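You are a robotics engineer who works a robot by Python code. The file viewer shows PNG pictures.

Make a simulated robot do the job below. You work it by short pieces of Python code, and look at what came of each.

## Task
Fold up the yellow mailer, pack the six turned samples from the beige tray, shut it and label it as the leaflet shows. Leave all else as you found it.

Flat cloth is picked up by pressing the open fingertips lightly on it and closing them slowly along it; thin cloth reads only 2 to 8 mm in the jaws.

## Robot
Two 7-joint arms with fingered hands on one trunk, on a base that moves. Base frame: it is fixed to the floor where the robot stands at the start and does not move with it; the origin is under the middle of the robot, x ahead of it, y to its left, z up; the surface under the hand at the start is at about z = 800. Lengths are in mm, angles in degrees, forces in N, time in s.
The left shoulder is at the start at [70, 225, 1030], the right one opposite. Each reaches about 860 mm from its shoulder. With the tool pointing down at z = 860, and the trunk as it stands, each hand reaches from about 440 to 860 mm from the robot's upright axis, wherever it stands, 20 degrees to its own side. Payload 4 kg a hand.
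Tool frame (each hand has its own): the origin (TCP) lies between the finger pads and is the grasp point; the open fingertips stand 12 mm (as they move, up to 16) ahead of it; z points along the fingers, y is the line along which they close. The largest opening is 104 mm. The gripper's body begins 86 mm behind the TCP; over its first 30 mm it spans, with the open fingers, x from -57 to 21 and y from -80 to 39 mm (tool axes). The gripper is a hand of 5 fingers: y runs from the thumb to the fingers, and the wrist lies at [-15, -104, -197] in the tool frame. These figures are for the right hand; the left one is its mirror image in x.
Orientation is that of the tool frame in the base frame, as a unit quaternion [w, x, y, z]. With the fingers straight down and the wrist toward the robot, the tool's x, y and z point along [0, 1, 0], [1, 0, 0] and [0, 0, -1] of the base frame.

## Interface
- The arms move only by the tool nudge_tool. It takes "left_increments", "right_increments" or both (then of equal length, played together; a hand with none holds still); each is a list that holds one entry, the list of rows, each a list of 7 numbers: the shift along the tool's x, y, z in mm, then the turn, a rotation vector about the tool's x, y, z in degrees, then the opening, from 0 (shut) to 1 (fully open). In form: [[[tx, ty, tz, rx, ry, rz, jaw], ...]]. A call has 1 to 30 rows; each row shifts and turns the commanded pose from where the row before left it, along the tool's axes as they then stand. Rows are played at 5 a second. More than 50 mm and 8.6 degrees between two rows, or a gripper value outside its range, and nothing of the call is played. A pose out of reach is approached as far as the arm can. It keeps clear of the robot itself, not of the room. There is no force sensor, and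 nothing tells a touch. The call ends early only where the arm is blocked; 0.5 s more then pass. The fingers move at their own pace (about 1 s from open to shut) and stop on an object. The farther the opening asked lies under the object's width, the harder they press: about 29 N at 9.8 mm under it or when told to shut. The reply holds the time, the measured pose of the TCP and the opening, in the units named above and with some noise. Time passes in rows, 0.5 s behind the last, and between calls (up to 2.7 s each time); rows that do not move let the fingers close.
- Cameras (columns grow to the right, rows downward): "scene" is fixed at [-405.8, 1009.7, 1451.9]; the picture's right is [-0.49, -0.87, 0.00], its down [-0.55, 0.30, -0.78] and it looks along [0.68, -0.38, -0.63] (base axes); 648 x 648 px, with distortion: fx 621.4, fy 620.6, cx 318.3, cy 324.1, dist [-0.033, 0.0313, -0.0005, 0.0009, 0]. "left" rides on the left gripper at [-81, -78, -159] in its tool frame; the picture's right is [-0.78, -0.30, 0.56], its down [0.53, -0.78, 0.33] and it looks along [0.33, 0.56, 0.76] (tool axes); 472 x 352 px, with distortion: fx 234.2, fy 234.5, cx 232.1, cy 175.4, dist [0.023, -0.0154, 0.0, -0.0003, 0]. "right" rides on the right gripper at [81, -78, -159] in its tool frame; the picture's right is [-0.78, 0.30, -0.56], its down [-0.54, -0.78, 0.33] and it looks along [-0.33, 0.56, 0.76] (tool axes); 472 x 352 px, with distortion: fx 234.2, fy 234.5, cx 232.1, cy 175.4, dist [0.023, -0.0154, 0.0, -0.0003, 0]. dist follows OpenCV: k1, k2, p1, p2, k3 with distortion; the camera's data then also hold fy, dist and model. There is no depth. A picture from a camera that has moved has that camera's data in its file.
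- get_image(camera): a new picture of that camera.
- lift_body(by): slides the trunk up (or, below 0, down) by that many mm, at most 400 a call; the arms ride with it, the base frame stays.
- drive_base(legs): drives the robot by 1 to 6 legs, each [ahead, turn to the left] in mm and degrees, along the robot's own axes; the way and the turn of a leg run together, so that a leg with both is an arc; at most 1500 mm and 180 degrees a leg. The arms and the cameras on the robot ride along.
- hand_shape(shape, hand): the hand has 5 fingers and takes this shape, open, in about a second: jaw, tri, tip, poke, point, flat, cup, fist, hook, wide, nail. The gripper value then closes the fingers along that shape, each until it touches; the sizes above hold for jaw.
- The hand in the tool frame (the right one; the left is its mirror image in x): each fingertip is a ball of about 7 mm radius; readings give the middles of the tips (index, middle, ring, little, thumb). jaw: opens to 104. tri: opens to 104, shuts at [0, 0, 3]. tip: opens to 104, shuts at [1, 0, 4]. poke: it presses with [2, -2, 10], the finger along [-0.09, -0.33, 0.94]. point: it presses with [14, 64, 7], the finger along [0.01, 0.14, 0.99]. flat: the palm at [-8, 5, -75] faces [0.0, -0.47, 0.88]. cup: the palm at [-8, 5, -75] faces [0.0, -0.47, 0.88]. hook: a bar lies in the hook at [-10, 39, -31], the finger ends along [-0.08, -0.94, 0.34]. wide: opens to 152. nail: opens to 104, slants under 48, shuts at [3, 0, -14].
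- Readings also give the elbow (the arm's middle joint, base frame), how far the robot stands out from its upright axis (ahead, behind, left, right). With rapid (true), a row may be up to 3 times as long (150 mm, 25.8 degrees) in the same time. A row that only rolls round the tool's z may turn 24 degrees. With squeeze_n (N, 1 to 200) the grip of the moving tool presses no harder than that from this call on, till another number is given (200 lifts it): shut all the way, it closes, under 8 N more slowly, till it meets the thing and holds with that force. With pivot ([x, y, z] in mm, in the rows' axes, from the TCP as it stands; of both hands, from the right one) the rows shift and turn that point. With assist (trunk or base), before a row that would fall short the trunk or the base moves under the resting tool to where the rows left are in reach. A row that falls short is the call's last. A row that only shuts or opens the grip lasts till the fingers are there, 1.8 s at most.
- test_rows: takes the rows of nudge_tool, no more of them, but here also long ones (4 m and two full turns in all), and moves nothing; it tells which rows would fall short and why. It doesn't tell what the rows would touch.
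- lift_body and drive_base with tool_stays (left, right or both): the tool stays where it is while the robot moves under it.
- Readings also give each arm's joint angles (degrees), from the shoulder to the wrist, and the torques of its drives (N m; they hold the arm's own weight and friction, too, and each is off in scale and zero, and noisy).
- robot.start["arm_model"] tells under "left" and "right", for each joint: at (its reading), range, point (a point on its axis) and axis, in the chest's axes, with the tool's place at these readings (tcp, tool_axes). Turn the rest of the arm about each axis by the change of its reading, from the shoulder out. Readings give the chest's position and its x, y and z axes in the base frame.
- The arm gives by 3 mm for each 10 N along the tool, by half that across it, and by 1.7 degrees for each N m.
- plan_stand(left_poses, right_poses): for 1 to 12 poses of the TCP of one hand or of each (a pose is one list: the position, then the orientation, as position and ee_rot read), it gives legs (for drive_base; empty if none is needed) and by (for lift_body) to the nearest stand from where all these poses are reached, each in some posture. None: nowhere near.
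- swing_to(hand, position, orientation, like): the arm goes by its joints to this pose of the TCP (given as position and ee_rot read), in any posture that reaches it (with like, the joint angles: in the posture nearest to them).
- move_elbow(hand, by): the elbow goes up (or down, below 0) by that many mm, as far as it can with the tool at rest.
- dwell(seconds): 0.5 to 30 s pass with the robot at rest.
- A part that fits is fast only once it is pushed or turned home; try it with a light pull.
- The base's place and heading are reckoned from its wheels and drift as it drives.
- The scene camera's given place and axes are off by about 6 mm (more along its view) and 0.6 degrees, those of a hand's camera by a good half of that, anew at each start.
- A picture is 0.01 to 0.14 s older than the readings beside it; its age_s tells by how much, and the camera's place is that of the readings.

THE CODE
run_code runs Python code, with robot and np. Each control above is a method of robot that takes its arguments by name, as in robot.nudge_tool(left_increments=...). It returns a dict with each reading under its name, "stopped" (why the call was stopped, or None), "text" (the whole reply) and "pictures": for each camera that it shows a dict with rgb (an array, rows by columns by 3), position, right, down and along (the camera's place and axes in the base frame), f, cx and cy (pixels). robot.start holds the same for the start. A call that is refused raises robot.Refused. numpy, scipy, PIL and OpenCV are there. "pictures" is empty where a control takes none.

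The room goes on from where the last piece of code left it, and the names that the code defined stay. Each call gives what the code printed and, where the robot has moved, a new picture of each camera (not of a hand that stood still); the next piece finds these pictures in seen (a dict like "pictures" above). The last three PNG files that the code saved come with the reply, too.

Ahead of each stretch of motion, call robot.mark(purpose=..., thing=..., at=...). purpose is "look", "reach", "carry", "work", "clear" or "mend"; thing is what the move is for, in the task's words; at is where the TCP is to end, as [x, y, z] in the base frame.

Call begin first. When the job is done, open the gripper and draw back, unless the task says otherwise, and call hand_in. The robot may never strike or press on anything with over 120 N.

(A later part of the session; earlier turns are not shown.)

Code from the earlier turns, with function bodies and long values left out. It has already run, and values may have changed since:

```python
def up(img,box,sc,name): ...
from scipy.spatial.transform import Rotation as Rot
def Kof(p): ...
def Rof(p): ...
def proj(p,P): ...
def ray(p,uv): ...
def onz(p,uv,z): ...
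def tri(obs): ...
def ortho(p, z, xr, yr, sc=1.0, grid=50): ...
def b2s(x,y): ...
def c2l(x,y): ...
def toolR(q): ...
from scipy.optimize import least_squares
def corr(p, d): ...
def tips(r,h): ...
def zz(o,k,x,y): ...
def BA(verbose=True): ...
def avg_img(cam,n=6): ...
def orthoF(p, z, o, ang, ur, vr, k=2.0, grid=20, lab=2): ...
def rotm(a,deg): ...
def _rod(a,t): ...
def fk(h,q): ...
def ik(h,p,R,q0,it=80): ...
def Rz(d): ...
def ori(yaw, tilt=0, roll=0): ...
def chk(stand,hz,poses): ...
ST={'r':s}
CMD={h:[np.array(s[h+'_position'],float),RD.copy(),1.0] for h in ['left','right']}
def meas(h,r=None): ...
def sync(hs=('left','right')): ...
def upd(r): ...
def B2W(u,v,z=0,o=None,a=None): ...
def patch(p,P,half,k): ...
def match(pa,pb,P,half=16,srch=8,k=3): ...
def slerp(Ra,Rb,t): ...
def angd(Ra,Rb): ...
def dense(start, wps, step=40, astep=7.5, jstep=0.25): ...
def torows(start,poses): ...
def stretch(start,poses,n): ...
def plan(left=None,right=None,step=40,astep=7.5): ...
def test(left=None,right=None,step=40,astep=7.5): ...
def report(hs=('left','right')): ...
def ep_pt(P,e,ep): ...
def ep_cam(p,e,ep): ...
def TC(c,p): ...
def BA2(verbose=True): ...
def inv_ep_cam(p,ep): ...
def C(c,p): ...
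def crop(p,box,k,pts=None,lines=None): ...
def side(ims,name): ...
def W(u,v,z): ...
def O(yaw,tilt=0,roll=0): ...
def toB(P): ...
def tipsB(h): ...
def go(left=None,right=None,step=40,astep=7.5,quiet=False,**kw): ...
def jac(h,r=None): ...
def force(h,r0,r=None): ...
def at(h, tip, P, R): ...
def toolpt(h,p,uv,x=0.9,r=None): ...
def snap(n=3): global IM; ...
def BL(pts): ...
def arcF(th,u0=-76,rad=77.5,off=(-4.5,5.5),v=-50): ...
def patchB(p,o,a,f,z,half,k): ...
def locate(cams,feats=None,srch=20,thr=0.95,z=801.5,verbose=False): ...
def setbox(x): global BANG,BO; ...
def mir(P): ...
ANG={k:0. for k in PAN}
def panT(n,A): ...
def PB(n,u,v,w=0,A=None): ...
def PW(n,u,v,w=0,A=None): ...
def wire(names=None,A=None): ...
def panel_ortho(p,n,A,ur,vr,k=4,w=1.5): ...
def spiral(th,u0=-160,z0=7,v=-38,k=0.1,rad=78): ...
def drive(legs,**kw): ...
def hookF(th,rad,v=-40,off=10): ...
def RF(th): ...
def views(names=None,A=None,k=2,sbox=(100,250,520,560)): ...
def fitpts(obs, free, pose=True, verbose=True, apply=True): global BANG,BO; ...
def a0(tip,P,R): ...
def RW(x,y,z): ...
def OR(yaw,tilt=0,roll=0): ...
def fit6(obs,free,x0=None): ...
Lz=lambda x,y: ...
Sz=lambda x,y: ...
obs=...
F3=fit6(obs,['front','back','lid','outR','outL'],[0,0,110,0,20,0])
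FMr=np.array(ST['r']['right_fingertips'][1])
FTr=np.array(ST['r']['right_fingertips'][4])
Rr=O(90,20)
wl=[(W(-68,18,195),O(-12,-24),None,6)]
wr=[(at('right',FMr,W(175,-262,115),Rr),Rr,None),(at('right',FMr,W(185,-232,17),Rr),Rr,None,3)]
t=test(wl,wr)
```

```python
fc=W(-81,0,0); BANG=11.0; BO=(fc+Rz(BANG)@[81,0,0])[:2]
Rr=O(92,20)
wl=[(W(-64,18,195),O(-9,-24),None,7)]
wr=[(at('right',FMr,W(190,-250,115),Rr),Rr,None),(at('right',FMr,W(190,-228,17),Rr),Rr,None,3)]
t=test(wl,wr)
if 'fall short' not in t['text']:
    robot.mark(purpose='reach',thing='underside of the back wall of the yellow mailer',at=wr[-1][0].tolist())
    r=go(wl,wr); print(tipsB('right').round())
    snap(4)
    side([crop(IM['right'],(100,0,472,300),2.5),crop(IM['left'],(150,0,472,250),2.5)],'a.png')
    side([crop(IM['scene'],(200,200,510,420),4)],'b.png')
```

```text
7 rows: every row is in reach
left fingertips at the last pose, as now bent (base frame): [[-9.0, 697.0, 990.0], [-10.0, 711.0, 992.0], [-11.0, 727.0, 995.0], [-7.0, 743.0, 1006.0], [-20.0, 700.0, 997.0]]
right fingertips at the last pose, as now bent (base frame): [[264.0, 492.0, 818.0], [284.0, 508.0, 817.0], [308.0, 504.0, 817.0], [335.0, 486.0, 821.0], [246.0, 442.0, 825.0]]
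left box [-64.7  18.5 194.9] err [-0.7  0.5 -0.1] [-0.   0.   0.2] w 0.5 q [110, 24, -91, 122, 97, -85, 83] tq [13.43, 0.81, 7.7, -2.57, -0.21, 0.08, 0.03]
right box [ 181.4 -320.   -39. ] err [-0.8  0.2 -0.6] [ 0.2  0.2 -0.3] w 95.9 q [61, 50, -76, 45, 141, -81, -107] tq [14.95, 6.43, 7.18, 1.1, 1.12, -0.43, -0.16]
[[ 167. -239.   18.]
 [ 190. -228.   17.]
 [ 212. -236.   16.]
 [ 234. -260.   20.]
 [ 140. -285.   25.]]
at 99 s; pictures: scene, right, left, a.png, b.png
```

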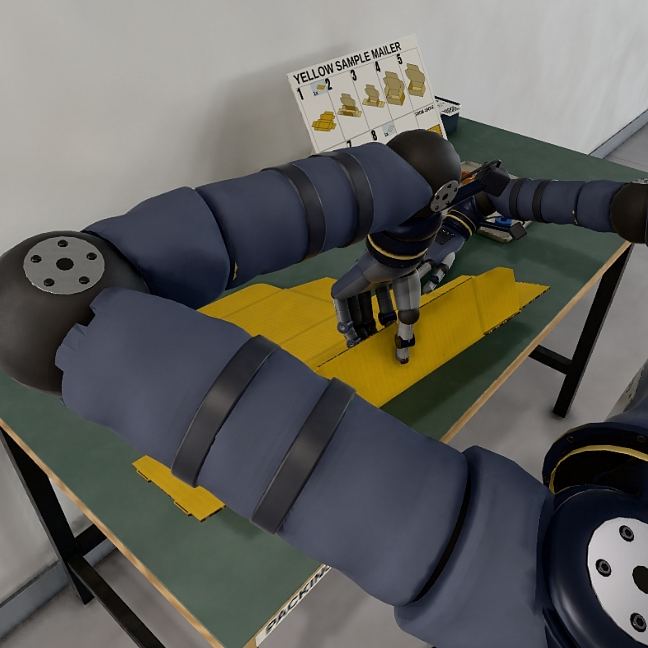

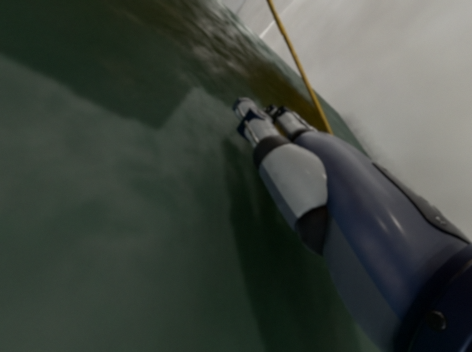

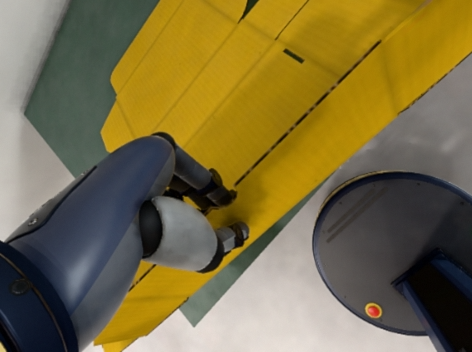

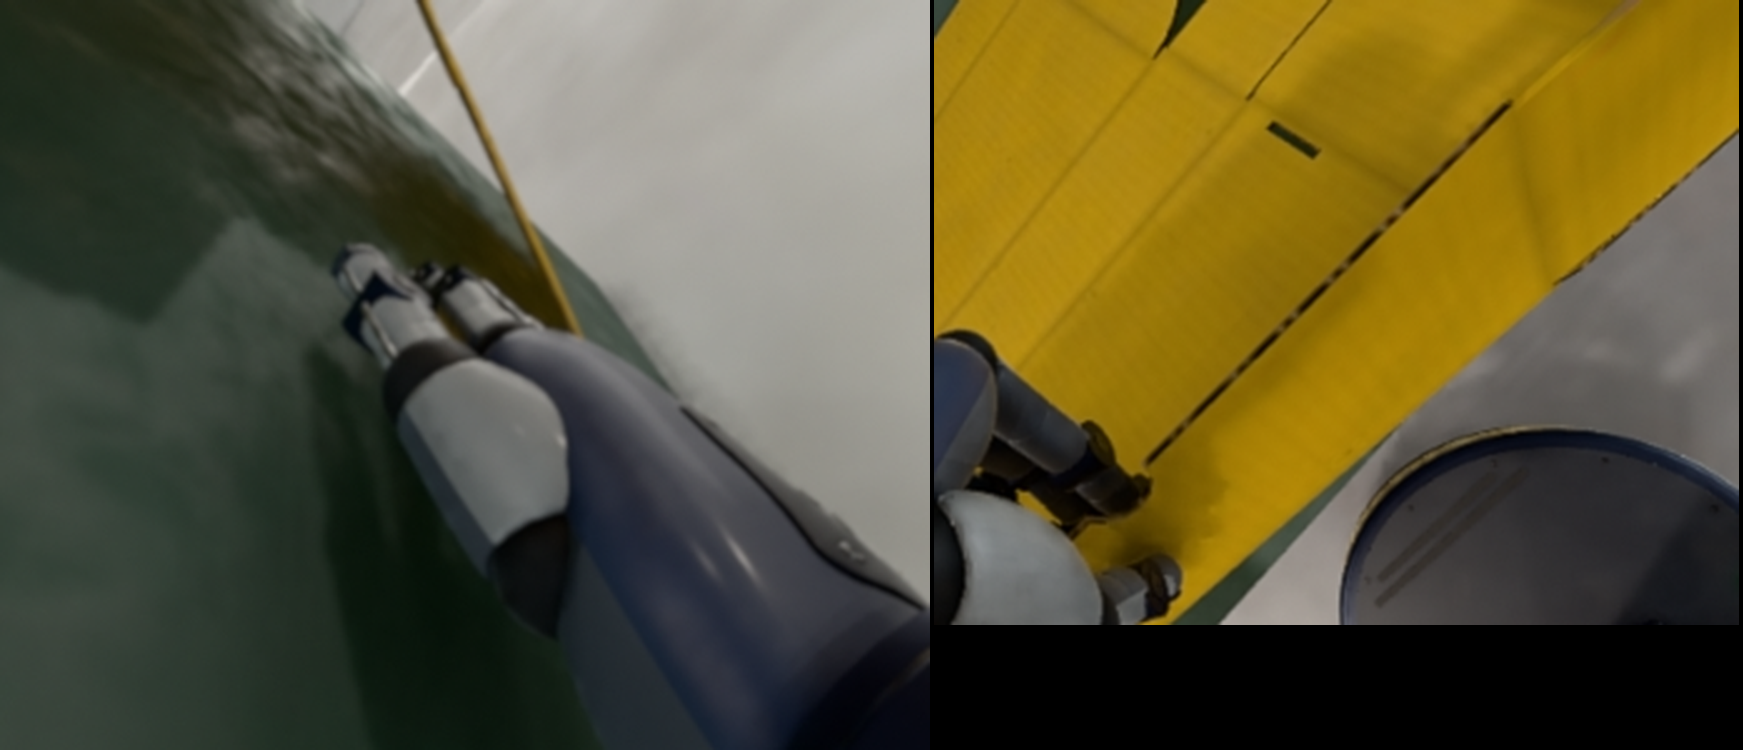

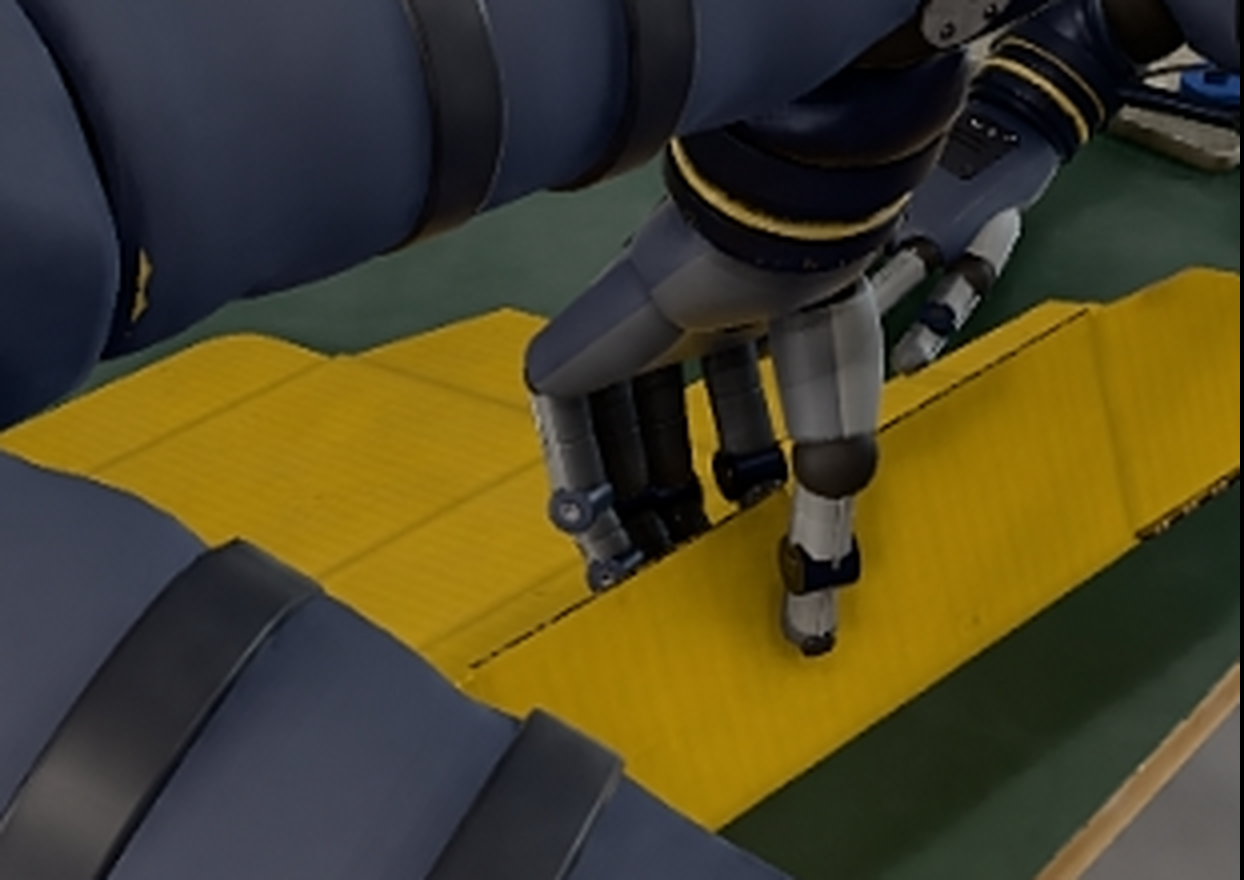

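```python
Sz=lambda x,y: zz((200,200),4,x,y)
obs=[('left','back',160,-118,1.5,Lz(1157,57)),('left','base',83,-125,1.5,Lz(1248,98)),('left','base',44,-121,1.5,Lz(1293,139)),('left','front',-159,-125,0,Lz(1509,102)),('left','front',-159,-11,0,Lz(1147,463)),
('scene','duR',289,-186,1.5,Sz(507,309)),('scene','lid',320,-117,1.5,Sz(343,355)),('scene','front',-159,-125,0,Sz(1089,311)),('scene','front',-159,125,0,Sz(471,667)),('scene','front',-81,-125,-1.5,Sz(1138,541)),('scene','inR',-76,-289,1.5,np.array([549,286.5])),('scene','inL',76,289,1.5,np.array([133,462])),('scene','inL',-76,289,1.5,np.array([200,520]))]
F3=fit6(obs,['front','back','lid','outR','outL'],[0,0,110,0,20,0])
for a in [('beR',85,-202),('beR',142,-202),('back',160,-118),('duR',176,-150),('duR',229,-186),('duR',289,-186),('tuck',392,0),('inR',76,-289),('outR',82,-206),('base',-81,0),('base',81,0)]: print(a,F3(*a).round(0))
```

```text
[ -6.1   3.4 125.2   1.1  20.7   2.2] {'front': 94.4, 'back': 1.1, 'lid': 1.5, 'outR': -0.2, 'outL': -0.7} [0.1, -0.1, -0.2, 0.2, -0.6, -0.2, -0.0, 1.4, -0.7, -0.0, 0.6, -0.0, 0.4, -0.2, -0.7, -0.3, 0.8, -0.4, -1.1, 0.3, 0.1, -0.0, 1.0, 0.0, 2.3, -0.8]
('beR', 85, -202) [  81. -195.   91.]
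('beR', 142, -202) [ 134. -193.   71.]
('back', 160, -118) [ 148. -108.   68.]
('duR', 176, -150) [ 165. -139.   62.]
('duR', 229, -186) [ 216. -173.   44.]
('duR', 289, -186) [ 273. -171.   26.]
('tuck', 392, 0) [365.  19.  -1.]
('inR', 76, -289) [  75. -282.   91.]
('outR', 82, -206) [  78. -199.   91.]
('base', -81, 0) [-82.  -0. 154.]
('base', 81, 0) [70.  7. 97.]
at 99 s; pictures: none, as the robot has not moved
```

```python
wr=[(at('right',FMr,W(195,-92,15),Rr),Rr,None,4)]
wl2=[(W(-68,18,120),O(-6,-17),None,3),(W(-73,18,62),O(-3,-10),None,3),(W(-74,18,47),O(-3,-8),None,2)]
wr2=[(at('right',FMr,W(228,-88,14),Rr),Rr,None)]
t=test(right=wr+wr2)
if 'fall short' not in t['text']:
    robot.mark(purpose='reach',thing='underside of the lid of the yellow mailer',at=wr[-1][0].tolist())
    r=go(right=wr)
    robot.mark(purpose='carry',thing='yellow mailer, base back on the bench',at=wl2[-1][0].tolist())
    r=go(wl2,wr2); print(tipsB('right').round())
    snap(3)
    w=wire(['base','front'])
    side([crop(IM['right'],(100,0,472,300),2.5),crop(IM['left'],(150,0,472,300),2.5,None,w)],'a.png')
```

```text
5 rows: every row is in reach
right fingertips at the last pose, as now bent (base frame): [[275.0, 637.0, 815.0], [294.0, 653.0, 814.0], [318.0, 648.0, 814.0], [345.0, 630.0, 818.0], [257.0, 587.0, 822.0]]
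right box [ 187.3 -183.5  -39.9] err [0.2 0.7 0.5] [ 0.1  0.2 -0.3] w 95.9 q [61, 45, -77, 60, 137, -64, -94] tq [15.21, 4.27, 8.7, 1.46, 1.25, -0.21, -0.21]
left box [-74.3  19.   47.5] err [-0.3  1.   0.5] [0.2 0.  0. ] w 0.0 q [98, 18, -111, 136, 54, -83, 115] tq [12.32, 0.38, 6.05, 0.59, -0.16, -0.39, -0.02]
right box [ 220.2 -179.9  -41.1] err [0.1 0.3 0.3] [ 0.1  0.2 -0.4] w 95.9 q [64, 38, -78, 48, 138, -69, -97] tq [17.0, 3.63, 7.78, 1.99, 1.29, -0.17, -0.16]
[[ 206.  -99.   16.]
 [ 229.  -86.   13.]
 [ 251.  -96.   14.]
 [ 273. -119.   18.]
 [ 179. -145.   23.]]
at 102 s; pictures: scene, right, left, a.png
```

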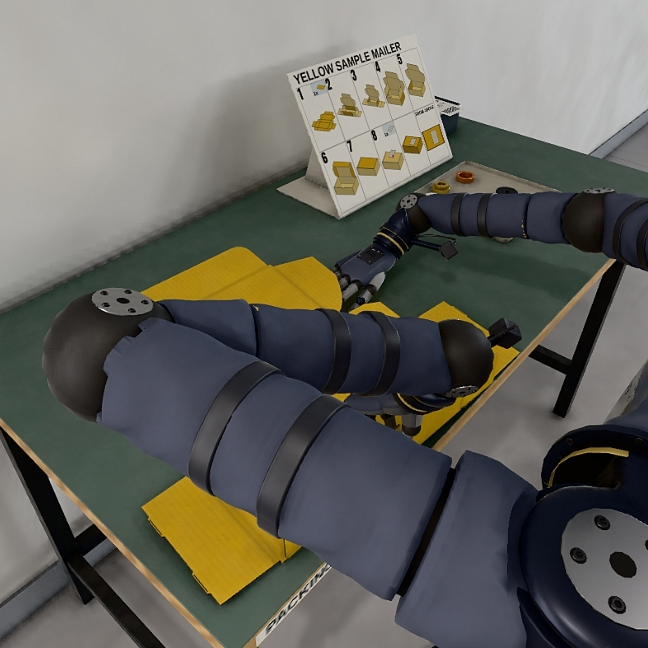

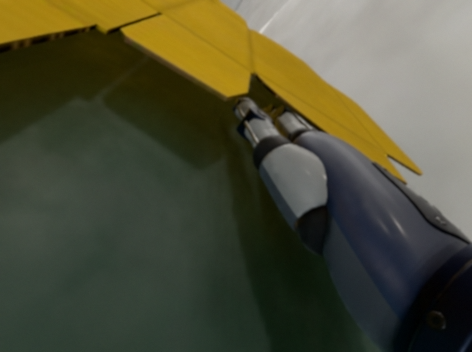

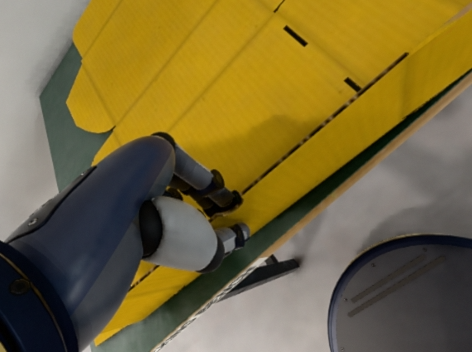

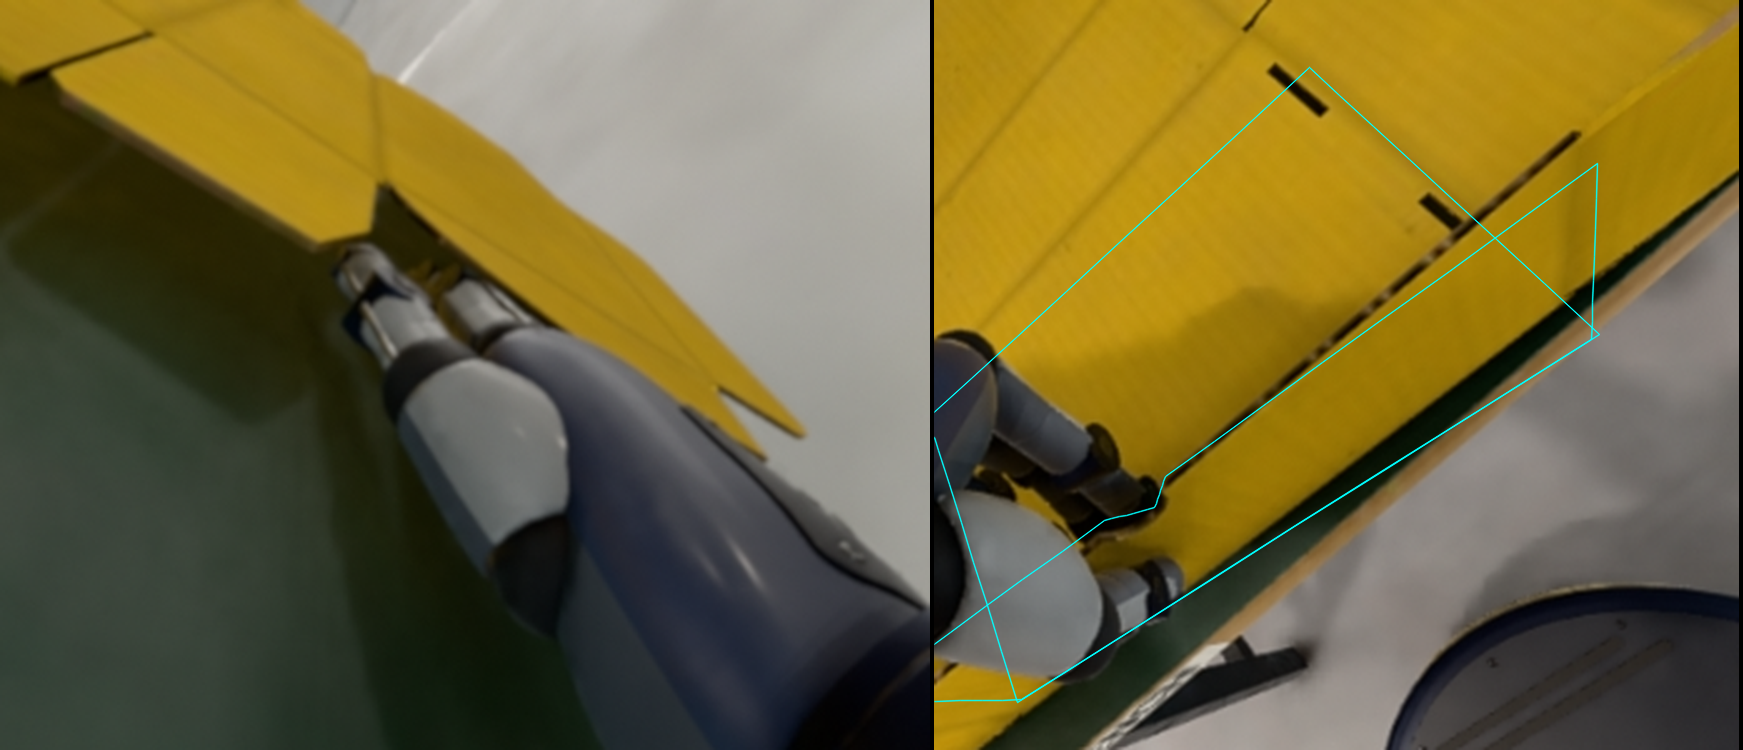

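```python
Rzz=lambda x,y: zz((100,0),2.5,x,y)
obs=[('left','base',83,-125,1.5,Lz(1245,29)),('left','base',44,-121,1.5,Lz(1298,90)),('left','front',-159,-125,0,Lz(1578,133)),('left','front',-159,-11,0,Lz(1167,487)),
('scene','duR',289,-186,1.5,np.array([312,256.5])),('scene','lid',320,-117,1.5,np.array([270,264.5])),('scene','inR',76,-289,1.5,np.array([445,301.5])),('scene','inL',76,289,1.5,np.array([141.5,507])),('scene','inL',-76,289,1.5,np.array([221,604])),('right','back',160,-118,1.5,Rzz(383,182)),('right','base',83,-125,1.5,Rzz(155,33)),('right','beR',142,-202,1.5,Rzz(318,243))]
F3=fit6(obs,['front','back','lid','outR','outL'],[0,0,10,0,-7,0])
print(F3('base',-81,0).round(1),F3('base',81,0).round(1))
a=F3('base',-81,0); b=F3('base',81,0); da=np.degrees(np.arctan2(b[1]-a[1],b[0]-a[0])); fc=W(*a); BANG+=da; BO=(fc+Rz(BANG)@[81,0,0])[:2]; print(BO,BANG)
Rl=O(-90,0,20)
pl=CMD['left'][0]
wl=[(None,None,0.25,2),(pl+[0,0,55],None,0.35,2),(W(-45,-5,105),O(-45,0,8),0.6,5),(W(-32,-25,50),Rl,0.9,6),(W(-30,-25,22),Rl,0.9,2)]
t=test(wl)
if 'fall short' not in t['text']:
    robot.mark(purpose='reach',thing='base of the yellow mailer',at=W(-30,-25,4).tolist())
    r=go(wl,squeeze_n=200); print(tipsB('left').round()); r15=r
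    snap(3)
    w=wire(['base','front'])
    side([crop(IM['left'],(100,0,472,352),2.2,None,w)],'a.png')
```

```text
[ 2.6  4.8 12.1 -1.2 -5.8  3.9] {'front': 98.3, 'back': 1.6, 'lid': 2.0, 'outR': -0.6, 'outL': 1.8} [1.6, 1.4, 0.6, 0.5, 0.1, 0.5, -3.8, 0.1, 1.2, 1.3, 1.3, -0.5, -0.7, -0.2, 1.7, -0.2, 0.6, 0.1, 0.3, -0.3, 0.4, -0.8, 1.8, 1.9]
[-77.9  -0.7   4.6] [82.9 10.3 20.7]
[ 56.77812949 699.94016488] 14.923623159001876
19 rows: every row is in reach
left fingertips at the last pose, as now bent (base frame): [[30.0, 663.0, 816.0], [45.0, 668.0, 823.0], [58.0, 675.0, 832.0], [69.0, 676.0, 848.0], [32.0, 678.0, 821.0]]
left box [-29.6 -23.8  22.3] err [0.4 1.2 0.3] [-0.   0.2 -0. ] w 91.4 q [101, 24, -124, 126, 36, -32, 36] tq [13.38, 1.12, 7.27, 1.1, -0.32, 0.45, 0.09]
[[-34. -78.  17.]
 [-18. -78.  23.]
 [ -3. -78.  32.]
 [  6. -77.  54.]
 [-29.  31.  20.]]
at 107 s; pictures: scene, right, left, a.png
```

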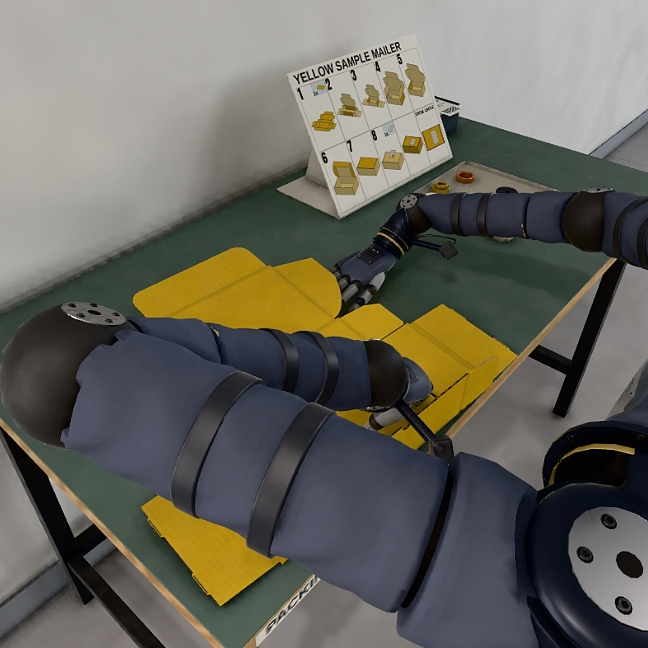

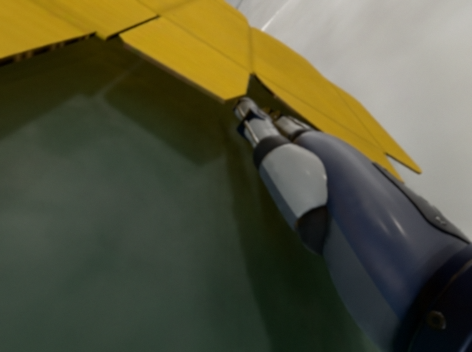

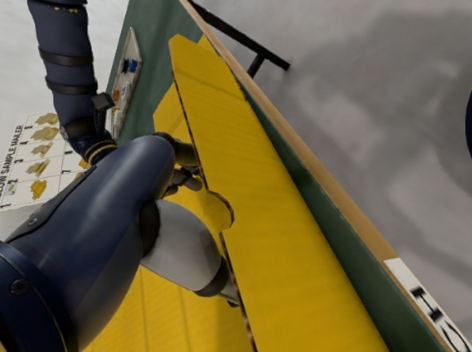

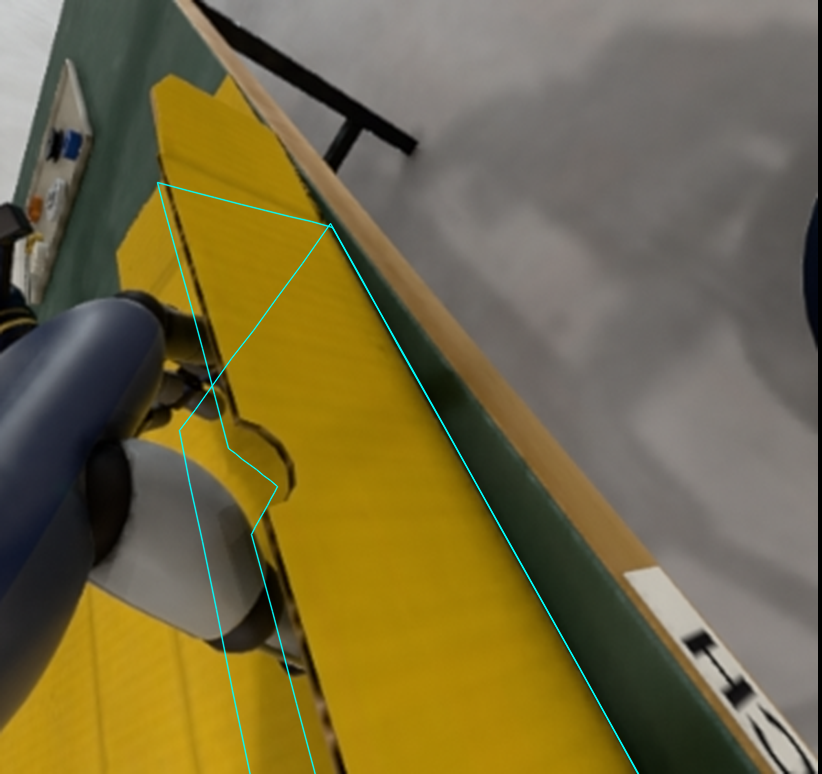

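```python
print(toB(ST['r']['left_elbow']).round())
robot.mark(purpose='work',thing='back wall of the yellow mailer',at=W(-30,-25,3).tolist())
r=upd(robot.move_elbow(hand='left',by=-170)); print(toB(r['left_elbow']).round()); sync(['left']); r15=r
Rl=O(-90,1.5,20)
r=go([(W(-30,-25,3),Rl,0.9,3)]); print(force('left',r15),tipsB('left').round())
snap(3)
ANG['back']=15
w=wire(['base','front','back','lid','duR','beR','outR'])
side([crop(IM['left'],(100,0,472,352),2,None,w),crop(IM['right'],(0,0,472,300),2,None,w)],'a.png')
side([crop(IM['scene'],(100,200,530,460),3,None,w)],'b.png')
```

```text
[-54. 349. 369.]
[-100.  389.  198.]
left box [-30.7 -27.1  11.9] err [-0.7 -2.1  8.9] [-0.5 -0.4 -0.3] w 94.7 q [63, 33, -87, 126, 46, -54, -3] tq [6.84, 3.2, 0.79, -0.74, 0.42, -1.26, -0.07]
[  1.5   0.5 -19.3] [[-34. -80.   9.]
 [-20. -82.  14.]
 [ -5. -81.  23.]
 [  4. -80.  45.]
 [-27.  29.   8.]]
at 110 s; pictures: scene, left, a.png, b.png
```

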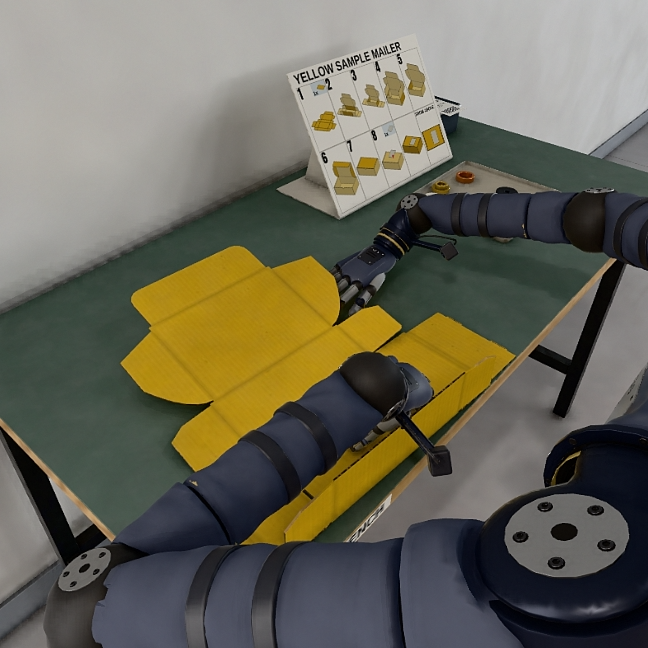

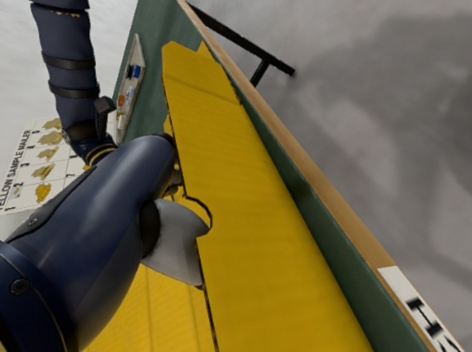

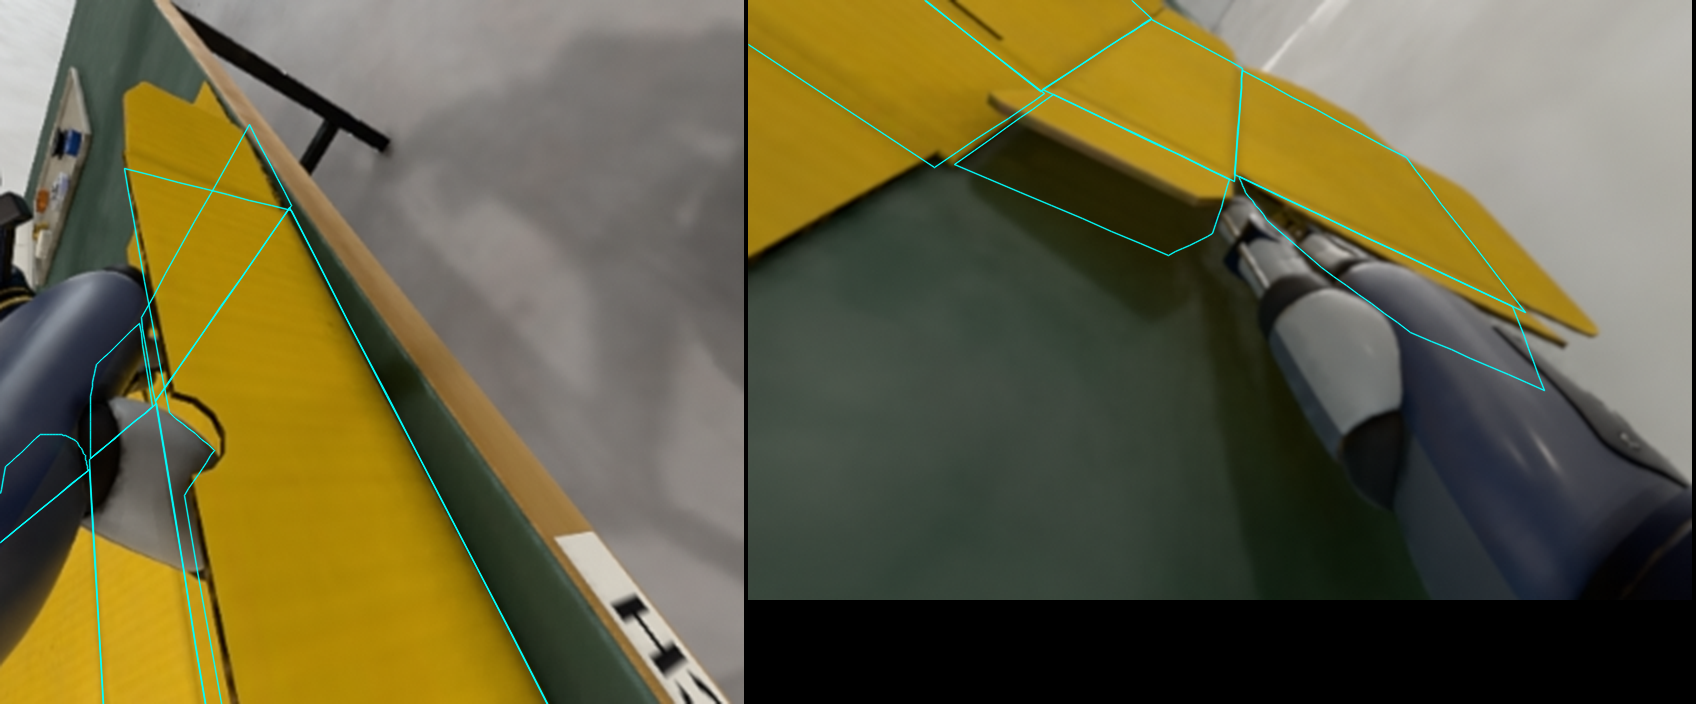

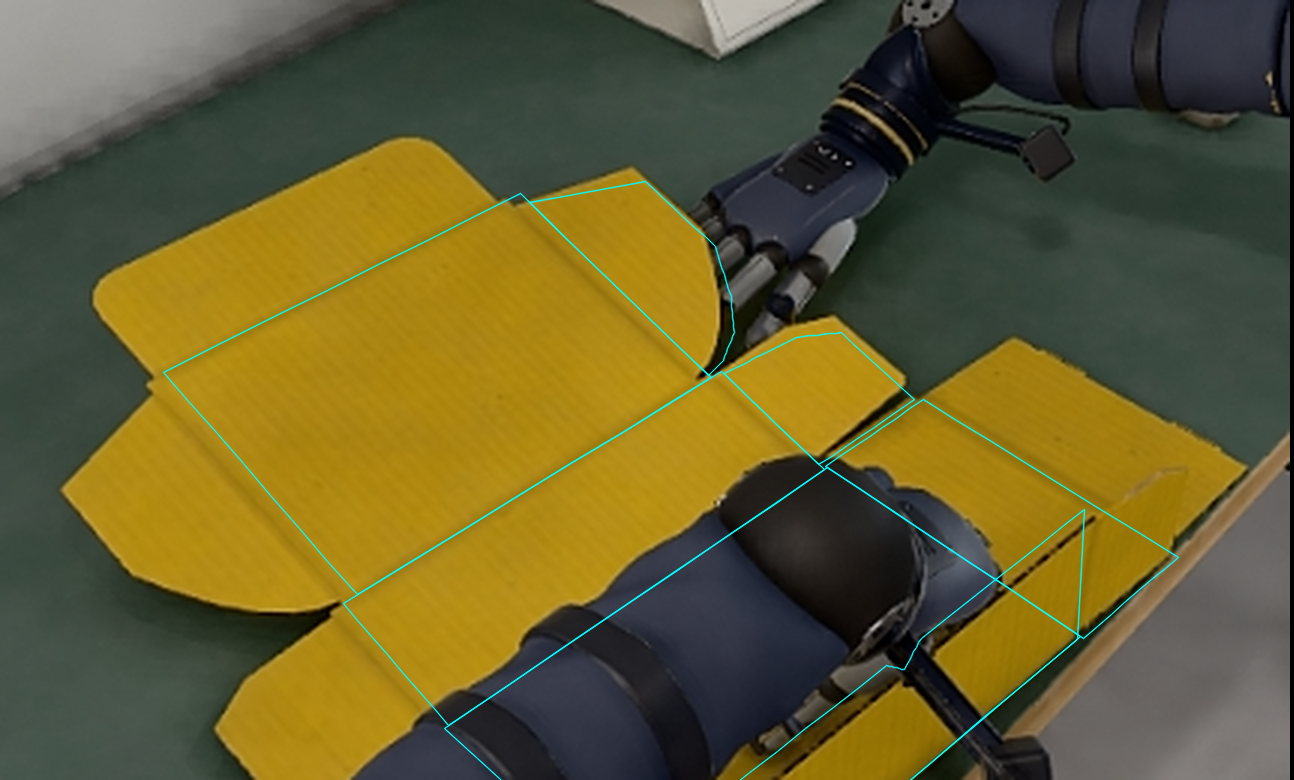

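```python
def behindB(th,rad,v,off=11):
    t=np.radians(th); return W(81+rad*np.cos(t)+off*np.sin(t),v,1+rad*np.sin(t)-off*np.cos(t))
tab=[(25,103,-138,90,25),(37,96,-120,93,27),(50,87,-108,98,28),(63,78,-100,103,26),(76,71,-95,108,24),(88,67,-92,110,22),(100,65,-92,110,19)]
wp=[(at('right',FTr,behindB(th,rad,v),O(y,tl)),O(y,tl),None) for th,rad,v,y,tl in tab]
t=test(right=wp+[(at('right',FTr,behindB(135,62,-92),O(110,15)),O(110,15),None)])
if 'fall short' not in t['text']:
    robot.mark(purpose='work',thing='back wall of the yellow mailer',at=wp[-1][0].tolist())
    r=go(right=wp,step=20); print(tipsB('right').round()); r16=r
    snap(3); ANG['back']=97
    w=wire(['base','front','back','lid','duR','beR','outR','beL','inR'])
    side([crop(IM['left'],(100,0,472,352),2,None,w),crop(IM['right'],(0,0,472,300),2,None,w)],'a.png')
    side([crop(IM['scene'],(200,200,560,520),3,None,w)],'b.png')
```

```text
8 rows: every row is in reach
right fingertips at the last pose, as now bent (base frame): [[120.0, 676.0, 842.0], [133.0, 698.0, 840.0], [157.0, 702.0, 841.0], [188.0, 696.0, 847.0], [122.0, 623.0, 852.0]]
right box [ 132.7 -115.6   12. ] err [ 1.3 -2.1  7.8] [ 1.   0.8 -0.8] w 96.1 q [67, 36, -77, 64, 132, -77, -92] tq [11.24, -1.24, 4.65, 4.34, 0.1, -0.57, -0.66]
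[[ 98. -40.  74.]
 [112. -24.  67.]
 [137. -27.  67.]
 [166. -42.  71.]
 [ 83. -94.  76.]]
at 113 s; pictures: scene, right, a.png, b.png
```

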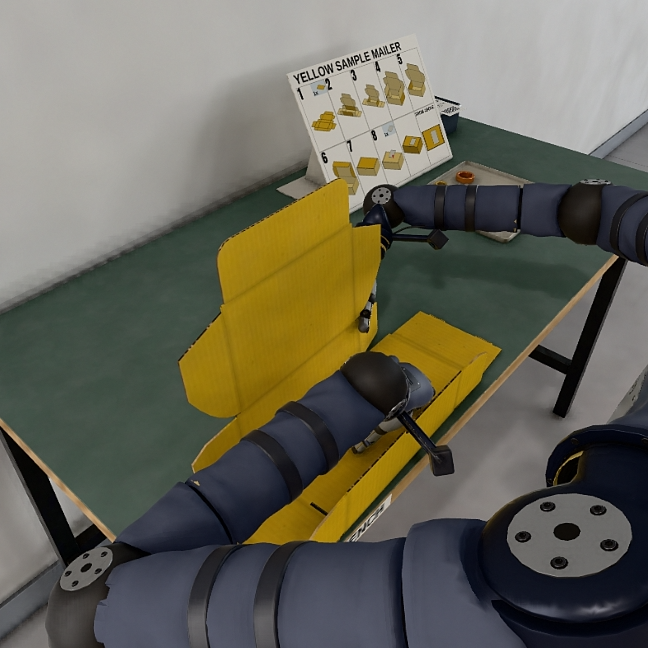

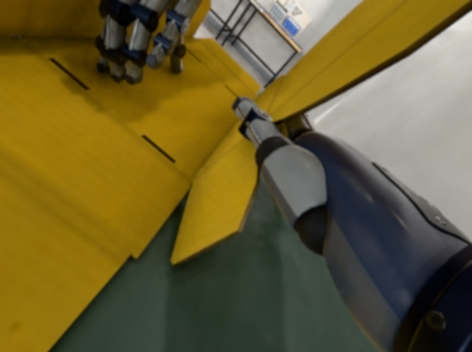

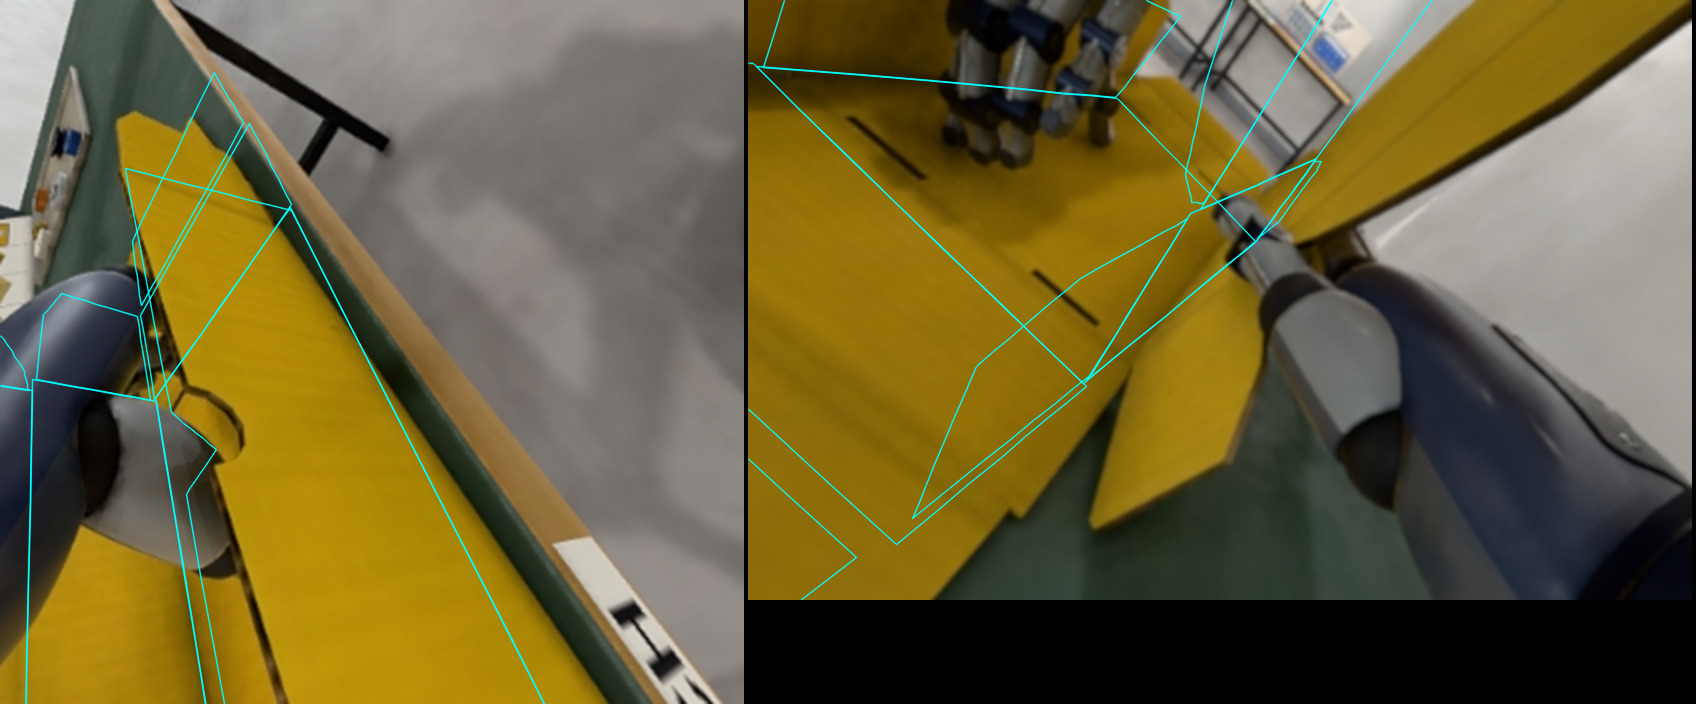

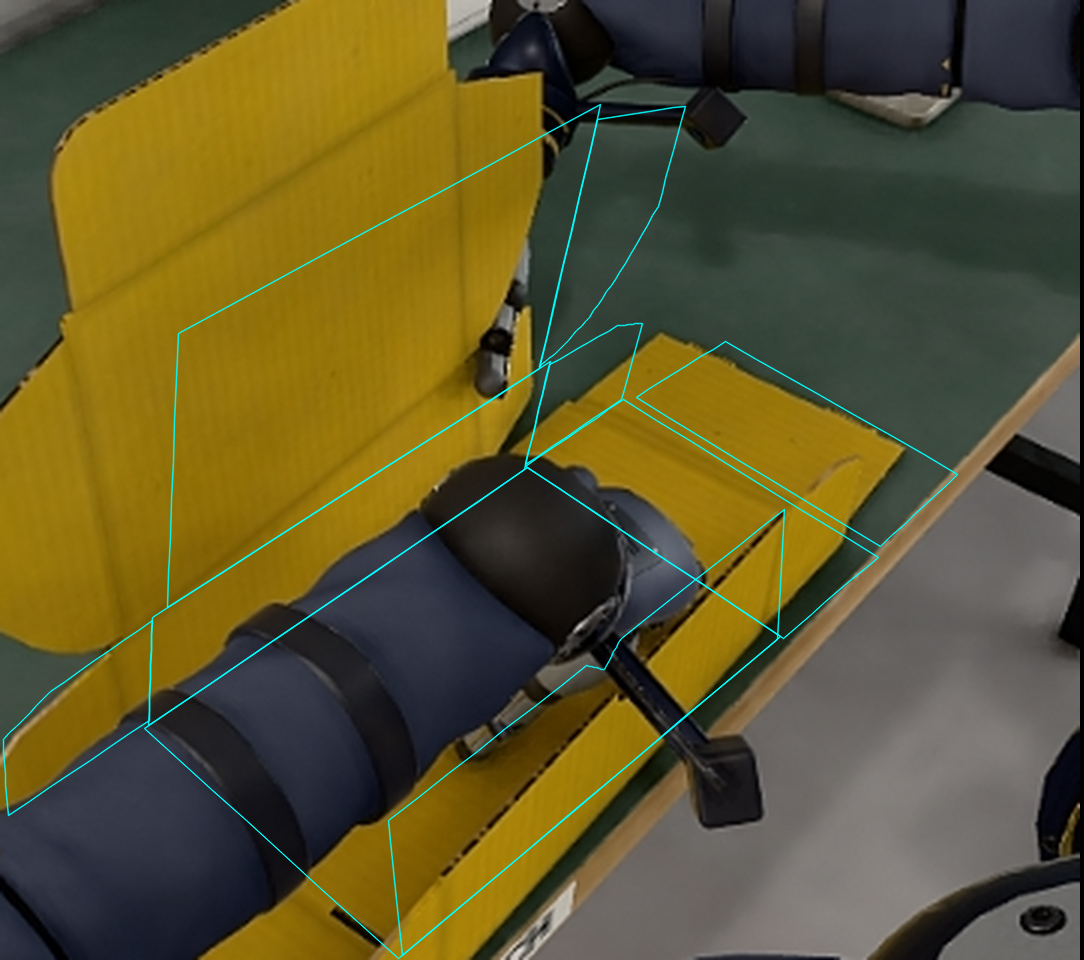

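```python
Sb=lambda x,y: zz((200,200),3,x,y); R2=lambda x,y: zz((0,0),2,x-748,y)
obs=[('scene','inR',76,-289,1.5,Sb(661,334)),('scene','inR',-76,-289,1.5,Sb(903,448)),('right','base',44,-121,1.5,R2(1065,297)),('right','base',-43,-121,1.5,R2(886,148)),('scene','lid',320,-117,1.5,Sb(455,70)),('scene','lid',320,117,1.5,Sb(64,316)),('scene','duR',289,-186,1.5,Sb(542,73)),('scene','back',160,118,1.5,Sb(106,648)),('right','beR',85,-202,1.5,R2(1092,527)),('right','beR',142,-202,1.5,R2(1226,460)),('scene','front',-159,-125,0,Sb(785,520)),('scene','front',-159,125,0,Sb(440,876))]
ANG['back']=75
fitpts(obs,['back','lid','duR','beR','front'])
print(tipsB('right').round(),tipsB('left').round())
w=wire()
side([crop(IM['right'],(0,0,472,300),2,None,w),crop(IM['scene'],(170,170,520,520),2,None,w)],'a.png')
```

```text
shift [-9.5 14.7] turn 6.86 {'back': 82.6, 'lid': 0.5, 'duR': -1.5, 'beR': -18.3, 'front': 91.5} res [0.7, 1.4, 1.7, 2.1, 0.4, 0.2, 1.3, 0.0, -0.7, 1.1, -0.1, 2.4, -0.2, 0.8, 7.3, -0.8, -0.5, 1.4, 0.0, 0.1, -1.2, -0.8, 0.6, 0.9]
[[ 100.  -67.   74.]
 [ 117.  -53.   67.]
 [ 141.  -58.   67.]
 [ 167.  -77.   71.]
 [  79. -118.   76.]] [[-36. -89.  10.]
 [-23. -94.  15.]
 [ -8. -96.  25.]
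 [  1. -96.  46.]
 [-21.  17.  10.]]
at 113 s; pictures: a.png
```

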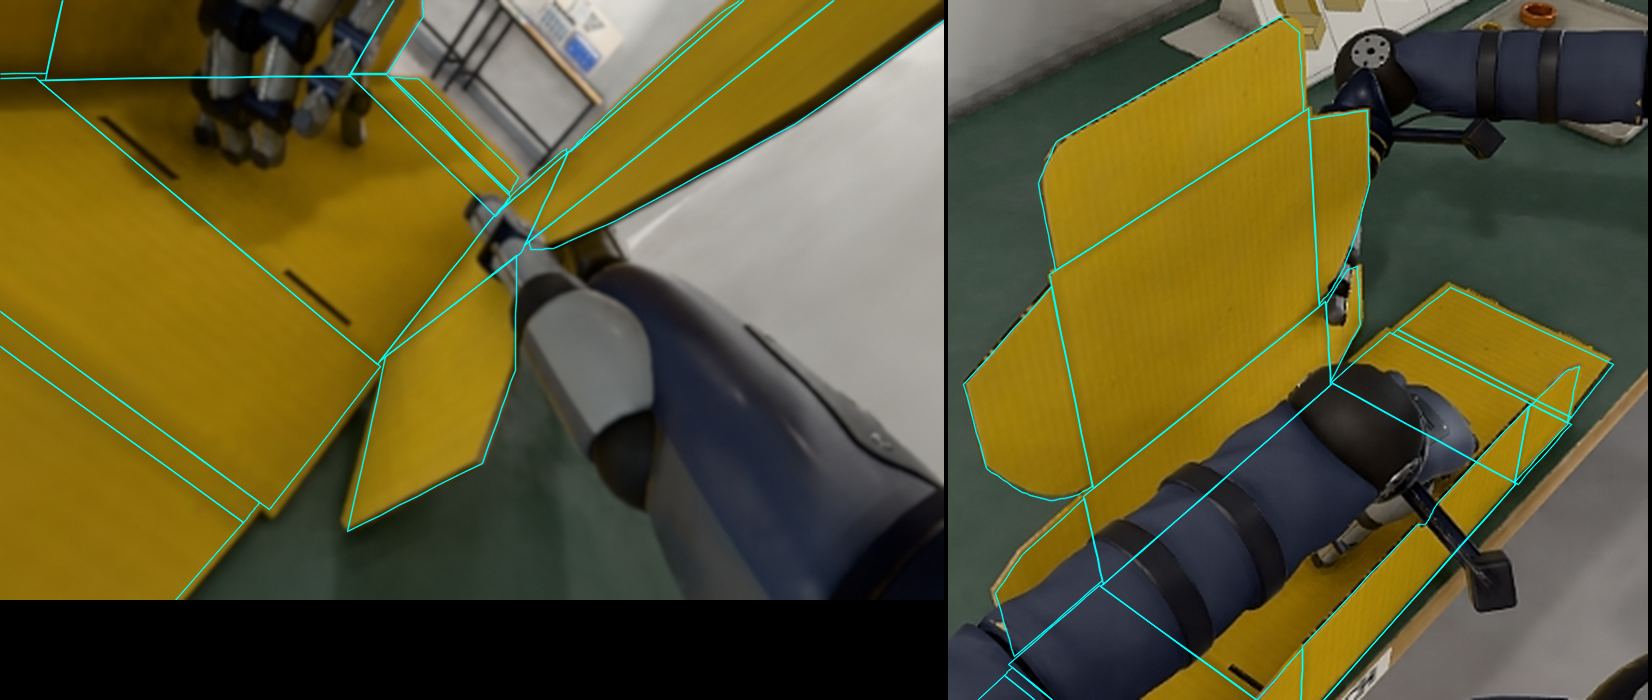

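```python
FLAT=np.array([[12.1,94.3,-21.3],[-10.4,103.6,-16.8],[-33.1,91.9,-18.0],[-54.8,67.7,-29.6],[47.1,52.9,-45.7],[40,29,-58],[32,2,-73],[24,-25,-87],[10,15,-64],[-48,0,-72],[-15,-104,-197],[81,-78,-159]])
FLR=np.array([8,8,8,8,9.5,11,12,17,12,12,45,25]); FLN='i m r l t tIP tMCP then iMCP lMCP wrist cam'.split()
def showflat(p,R,th):
    P=toB(p+FLAT@R.T); t=np.radians(th); d=P-[81,0,1]
    n=d[:,0]*np.sin(t)-d[:,2]*np.cos(t)-FLR-1.5; rr=d[:,0]*np.cos(t)+d[:,2]*np.sin(t)
    print(th,' '.join(f'{a}({b:.0f},r{c:.0f},v{e:.0f},z{f:.0f})' for a,b,c,e,f in zip(FLN,n,rr,P[:,1],P[:,2]-FLR) if a in('i','m','r','l','t','then','wrist','lMCP')))
def touchflat(th,rad,v,R,k=1):
    t=np.radians(th); p=at('right',FLAT[k],behindB(th,rad,v,9.5),R)
    d=toB(p+FLAT[:4]@R.T)-[81,0,1]; n=(d[:,0]*np.sin(t)-d[:,2]*np.cos(t)-9.5).min()
    p=p-n*(Rz(BANG)@[np.sin(t),0,-np.cos(t)]); showflat(p,R,th); return p
Rc=CMD['right'][1]
wp=[(at('right',FTr,W(86,-138,84),Rc),Rc,None),(at('right',FTr,W(96,-162,93),Rc),Rc,None),(at('right',FTr,W(102,-190,112),Rc),Rc,None),(at('right',FTr,W(104,-212,135),Rc),Rc,None)]
Rd=O(98,8,72)
wp+=[(at('right',FLAT[0],W(122,-158,140),Rd),Rd,None)]
showflat(wp[-1][0],Rd,78)
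wp+=[(touchflat(82,108,-70,Rd),Rd,None)]
for th,rad,v,ro in [(92,85,-55,70),(104,72,-50,64),(116,66,-50,55),(128,64,-50,46),(138,64,-50,40)]:
    R=O(98,8,ro); wp.append((touchflat(th,rad,v,R),R,None))
t=test(right=wp)
```

```text
78 i(2,r144,v-158,z132) m(9,r123,v-148,z110) r(21,r104,v-158,z88) l(43,r90,v-182,z70) t(5,r185,v-201,z169) then(46,r183,v-278,z149) lMCP(73,r114,v-250,z82) wrist(134,r200,v-356,z114)
82 i(-0,r130,v-80,z120) m(6,r108,v-70,z98) r(17,r88,v-81,z76) l(37,r72,v-104,z58) t(6,r170,v-123,z158) then(46,r164,v-200,z138) lMCP(69,r94,v-172,z71) wrist(135,r174,v-278,z103)
92 i(0,r107,v-65,z101) m(3,r85,v-55,z78) r(11,r63,v-66,z57) l(29,r45,v-89,z39) t(11,r146,v-109,z138) then(51,r133,v-186,z119) lMCP(63,r61,v-157,z53) wrist(140,r126,v-264,z88)
104 i(0,r94,v-61,z87) m(0,r72,v-50,z65) r(6,r49,v-60,z45) l(22,r29,v-83,z29) t(15,r131,v-105,z125) then(53,r112,v-181,z110) lMCP(58,r40,v-152,z45) wrist(140,r91,v-259,z90)
116 i(1,r88,v-61,z77) m(-0,r66,v-50,z56) r(4,r43,v-60,z38) l(19,r21,v-83,z25) t(18,r123,v-106,z114) then(54,r100,v-183,z105) lMCP(55,r29,v-152,z45) wrist(139,r71,v-261,z101)
128 i(2,r86,v-62,z68) m(-0,r64,v-50,z49) r(3,r40,v-59,z33) l(16,r18,v-82,z23) t(20,r119,v-107,z104) then(54,r92,v-184,z101) lMCP(52,r22,v-152,z46) wrist(137,r56,v-263,z113)
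138 i(3,r85,v-62,z60) m(0,r64,v-50,z43) r(1,r40,v-59,z28) l(12,r16,v-82,z20) t(23,r116,v-108,z95) then(54,r86,v-185,z96) lMCP(47,r17,v-152,z46) wrist(133,r41,v-265,z117)
23 rows: right hand would fall short: row 9, 10, 11, 12, 13, 14 (row 9: joint 6 at its end (1 is at the shoulder); short by 5.0 mm and 6.0 degrees; another posture of the arm reaches the last pose; with assist the robot looks for a place from which the rows are in reach)
right fingertips at the last pose, as now bent (base frame): [[97.0, 671.0, 873.0], [99.0, 682.0, 853.0], [121.0, 684.0, 842.0], [152.0, 676.0, 834.0], [103.0, 624.0, 902.0]]
at 113 s; pictures: scene
```

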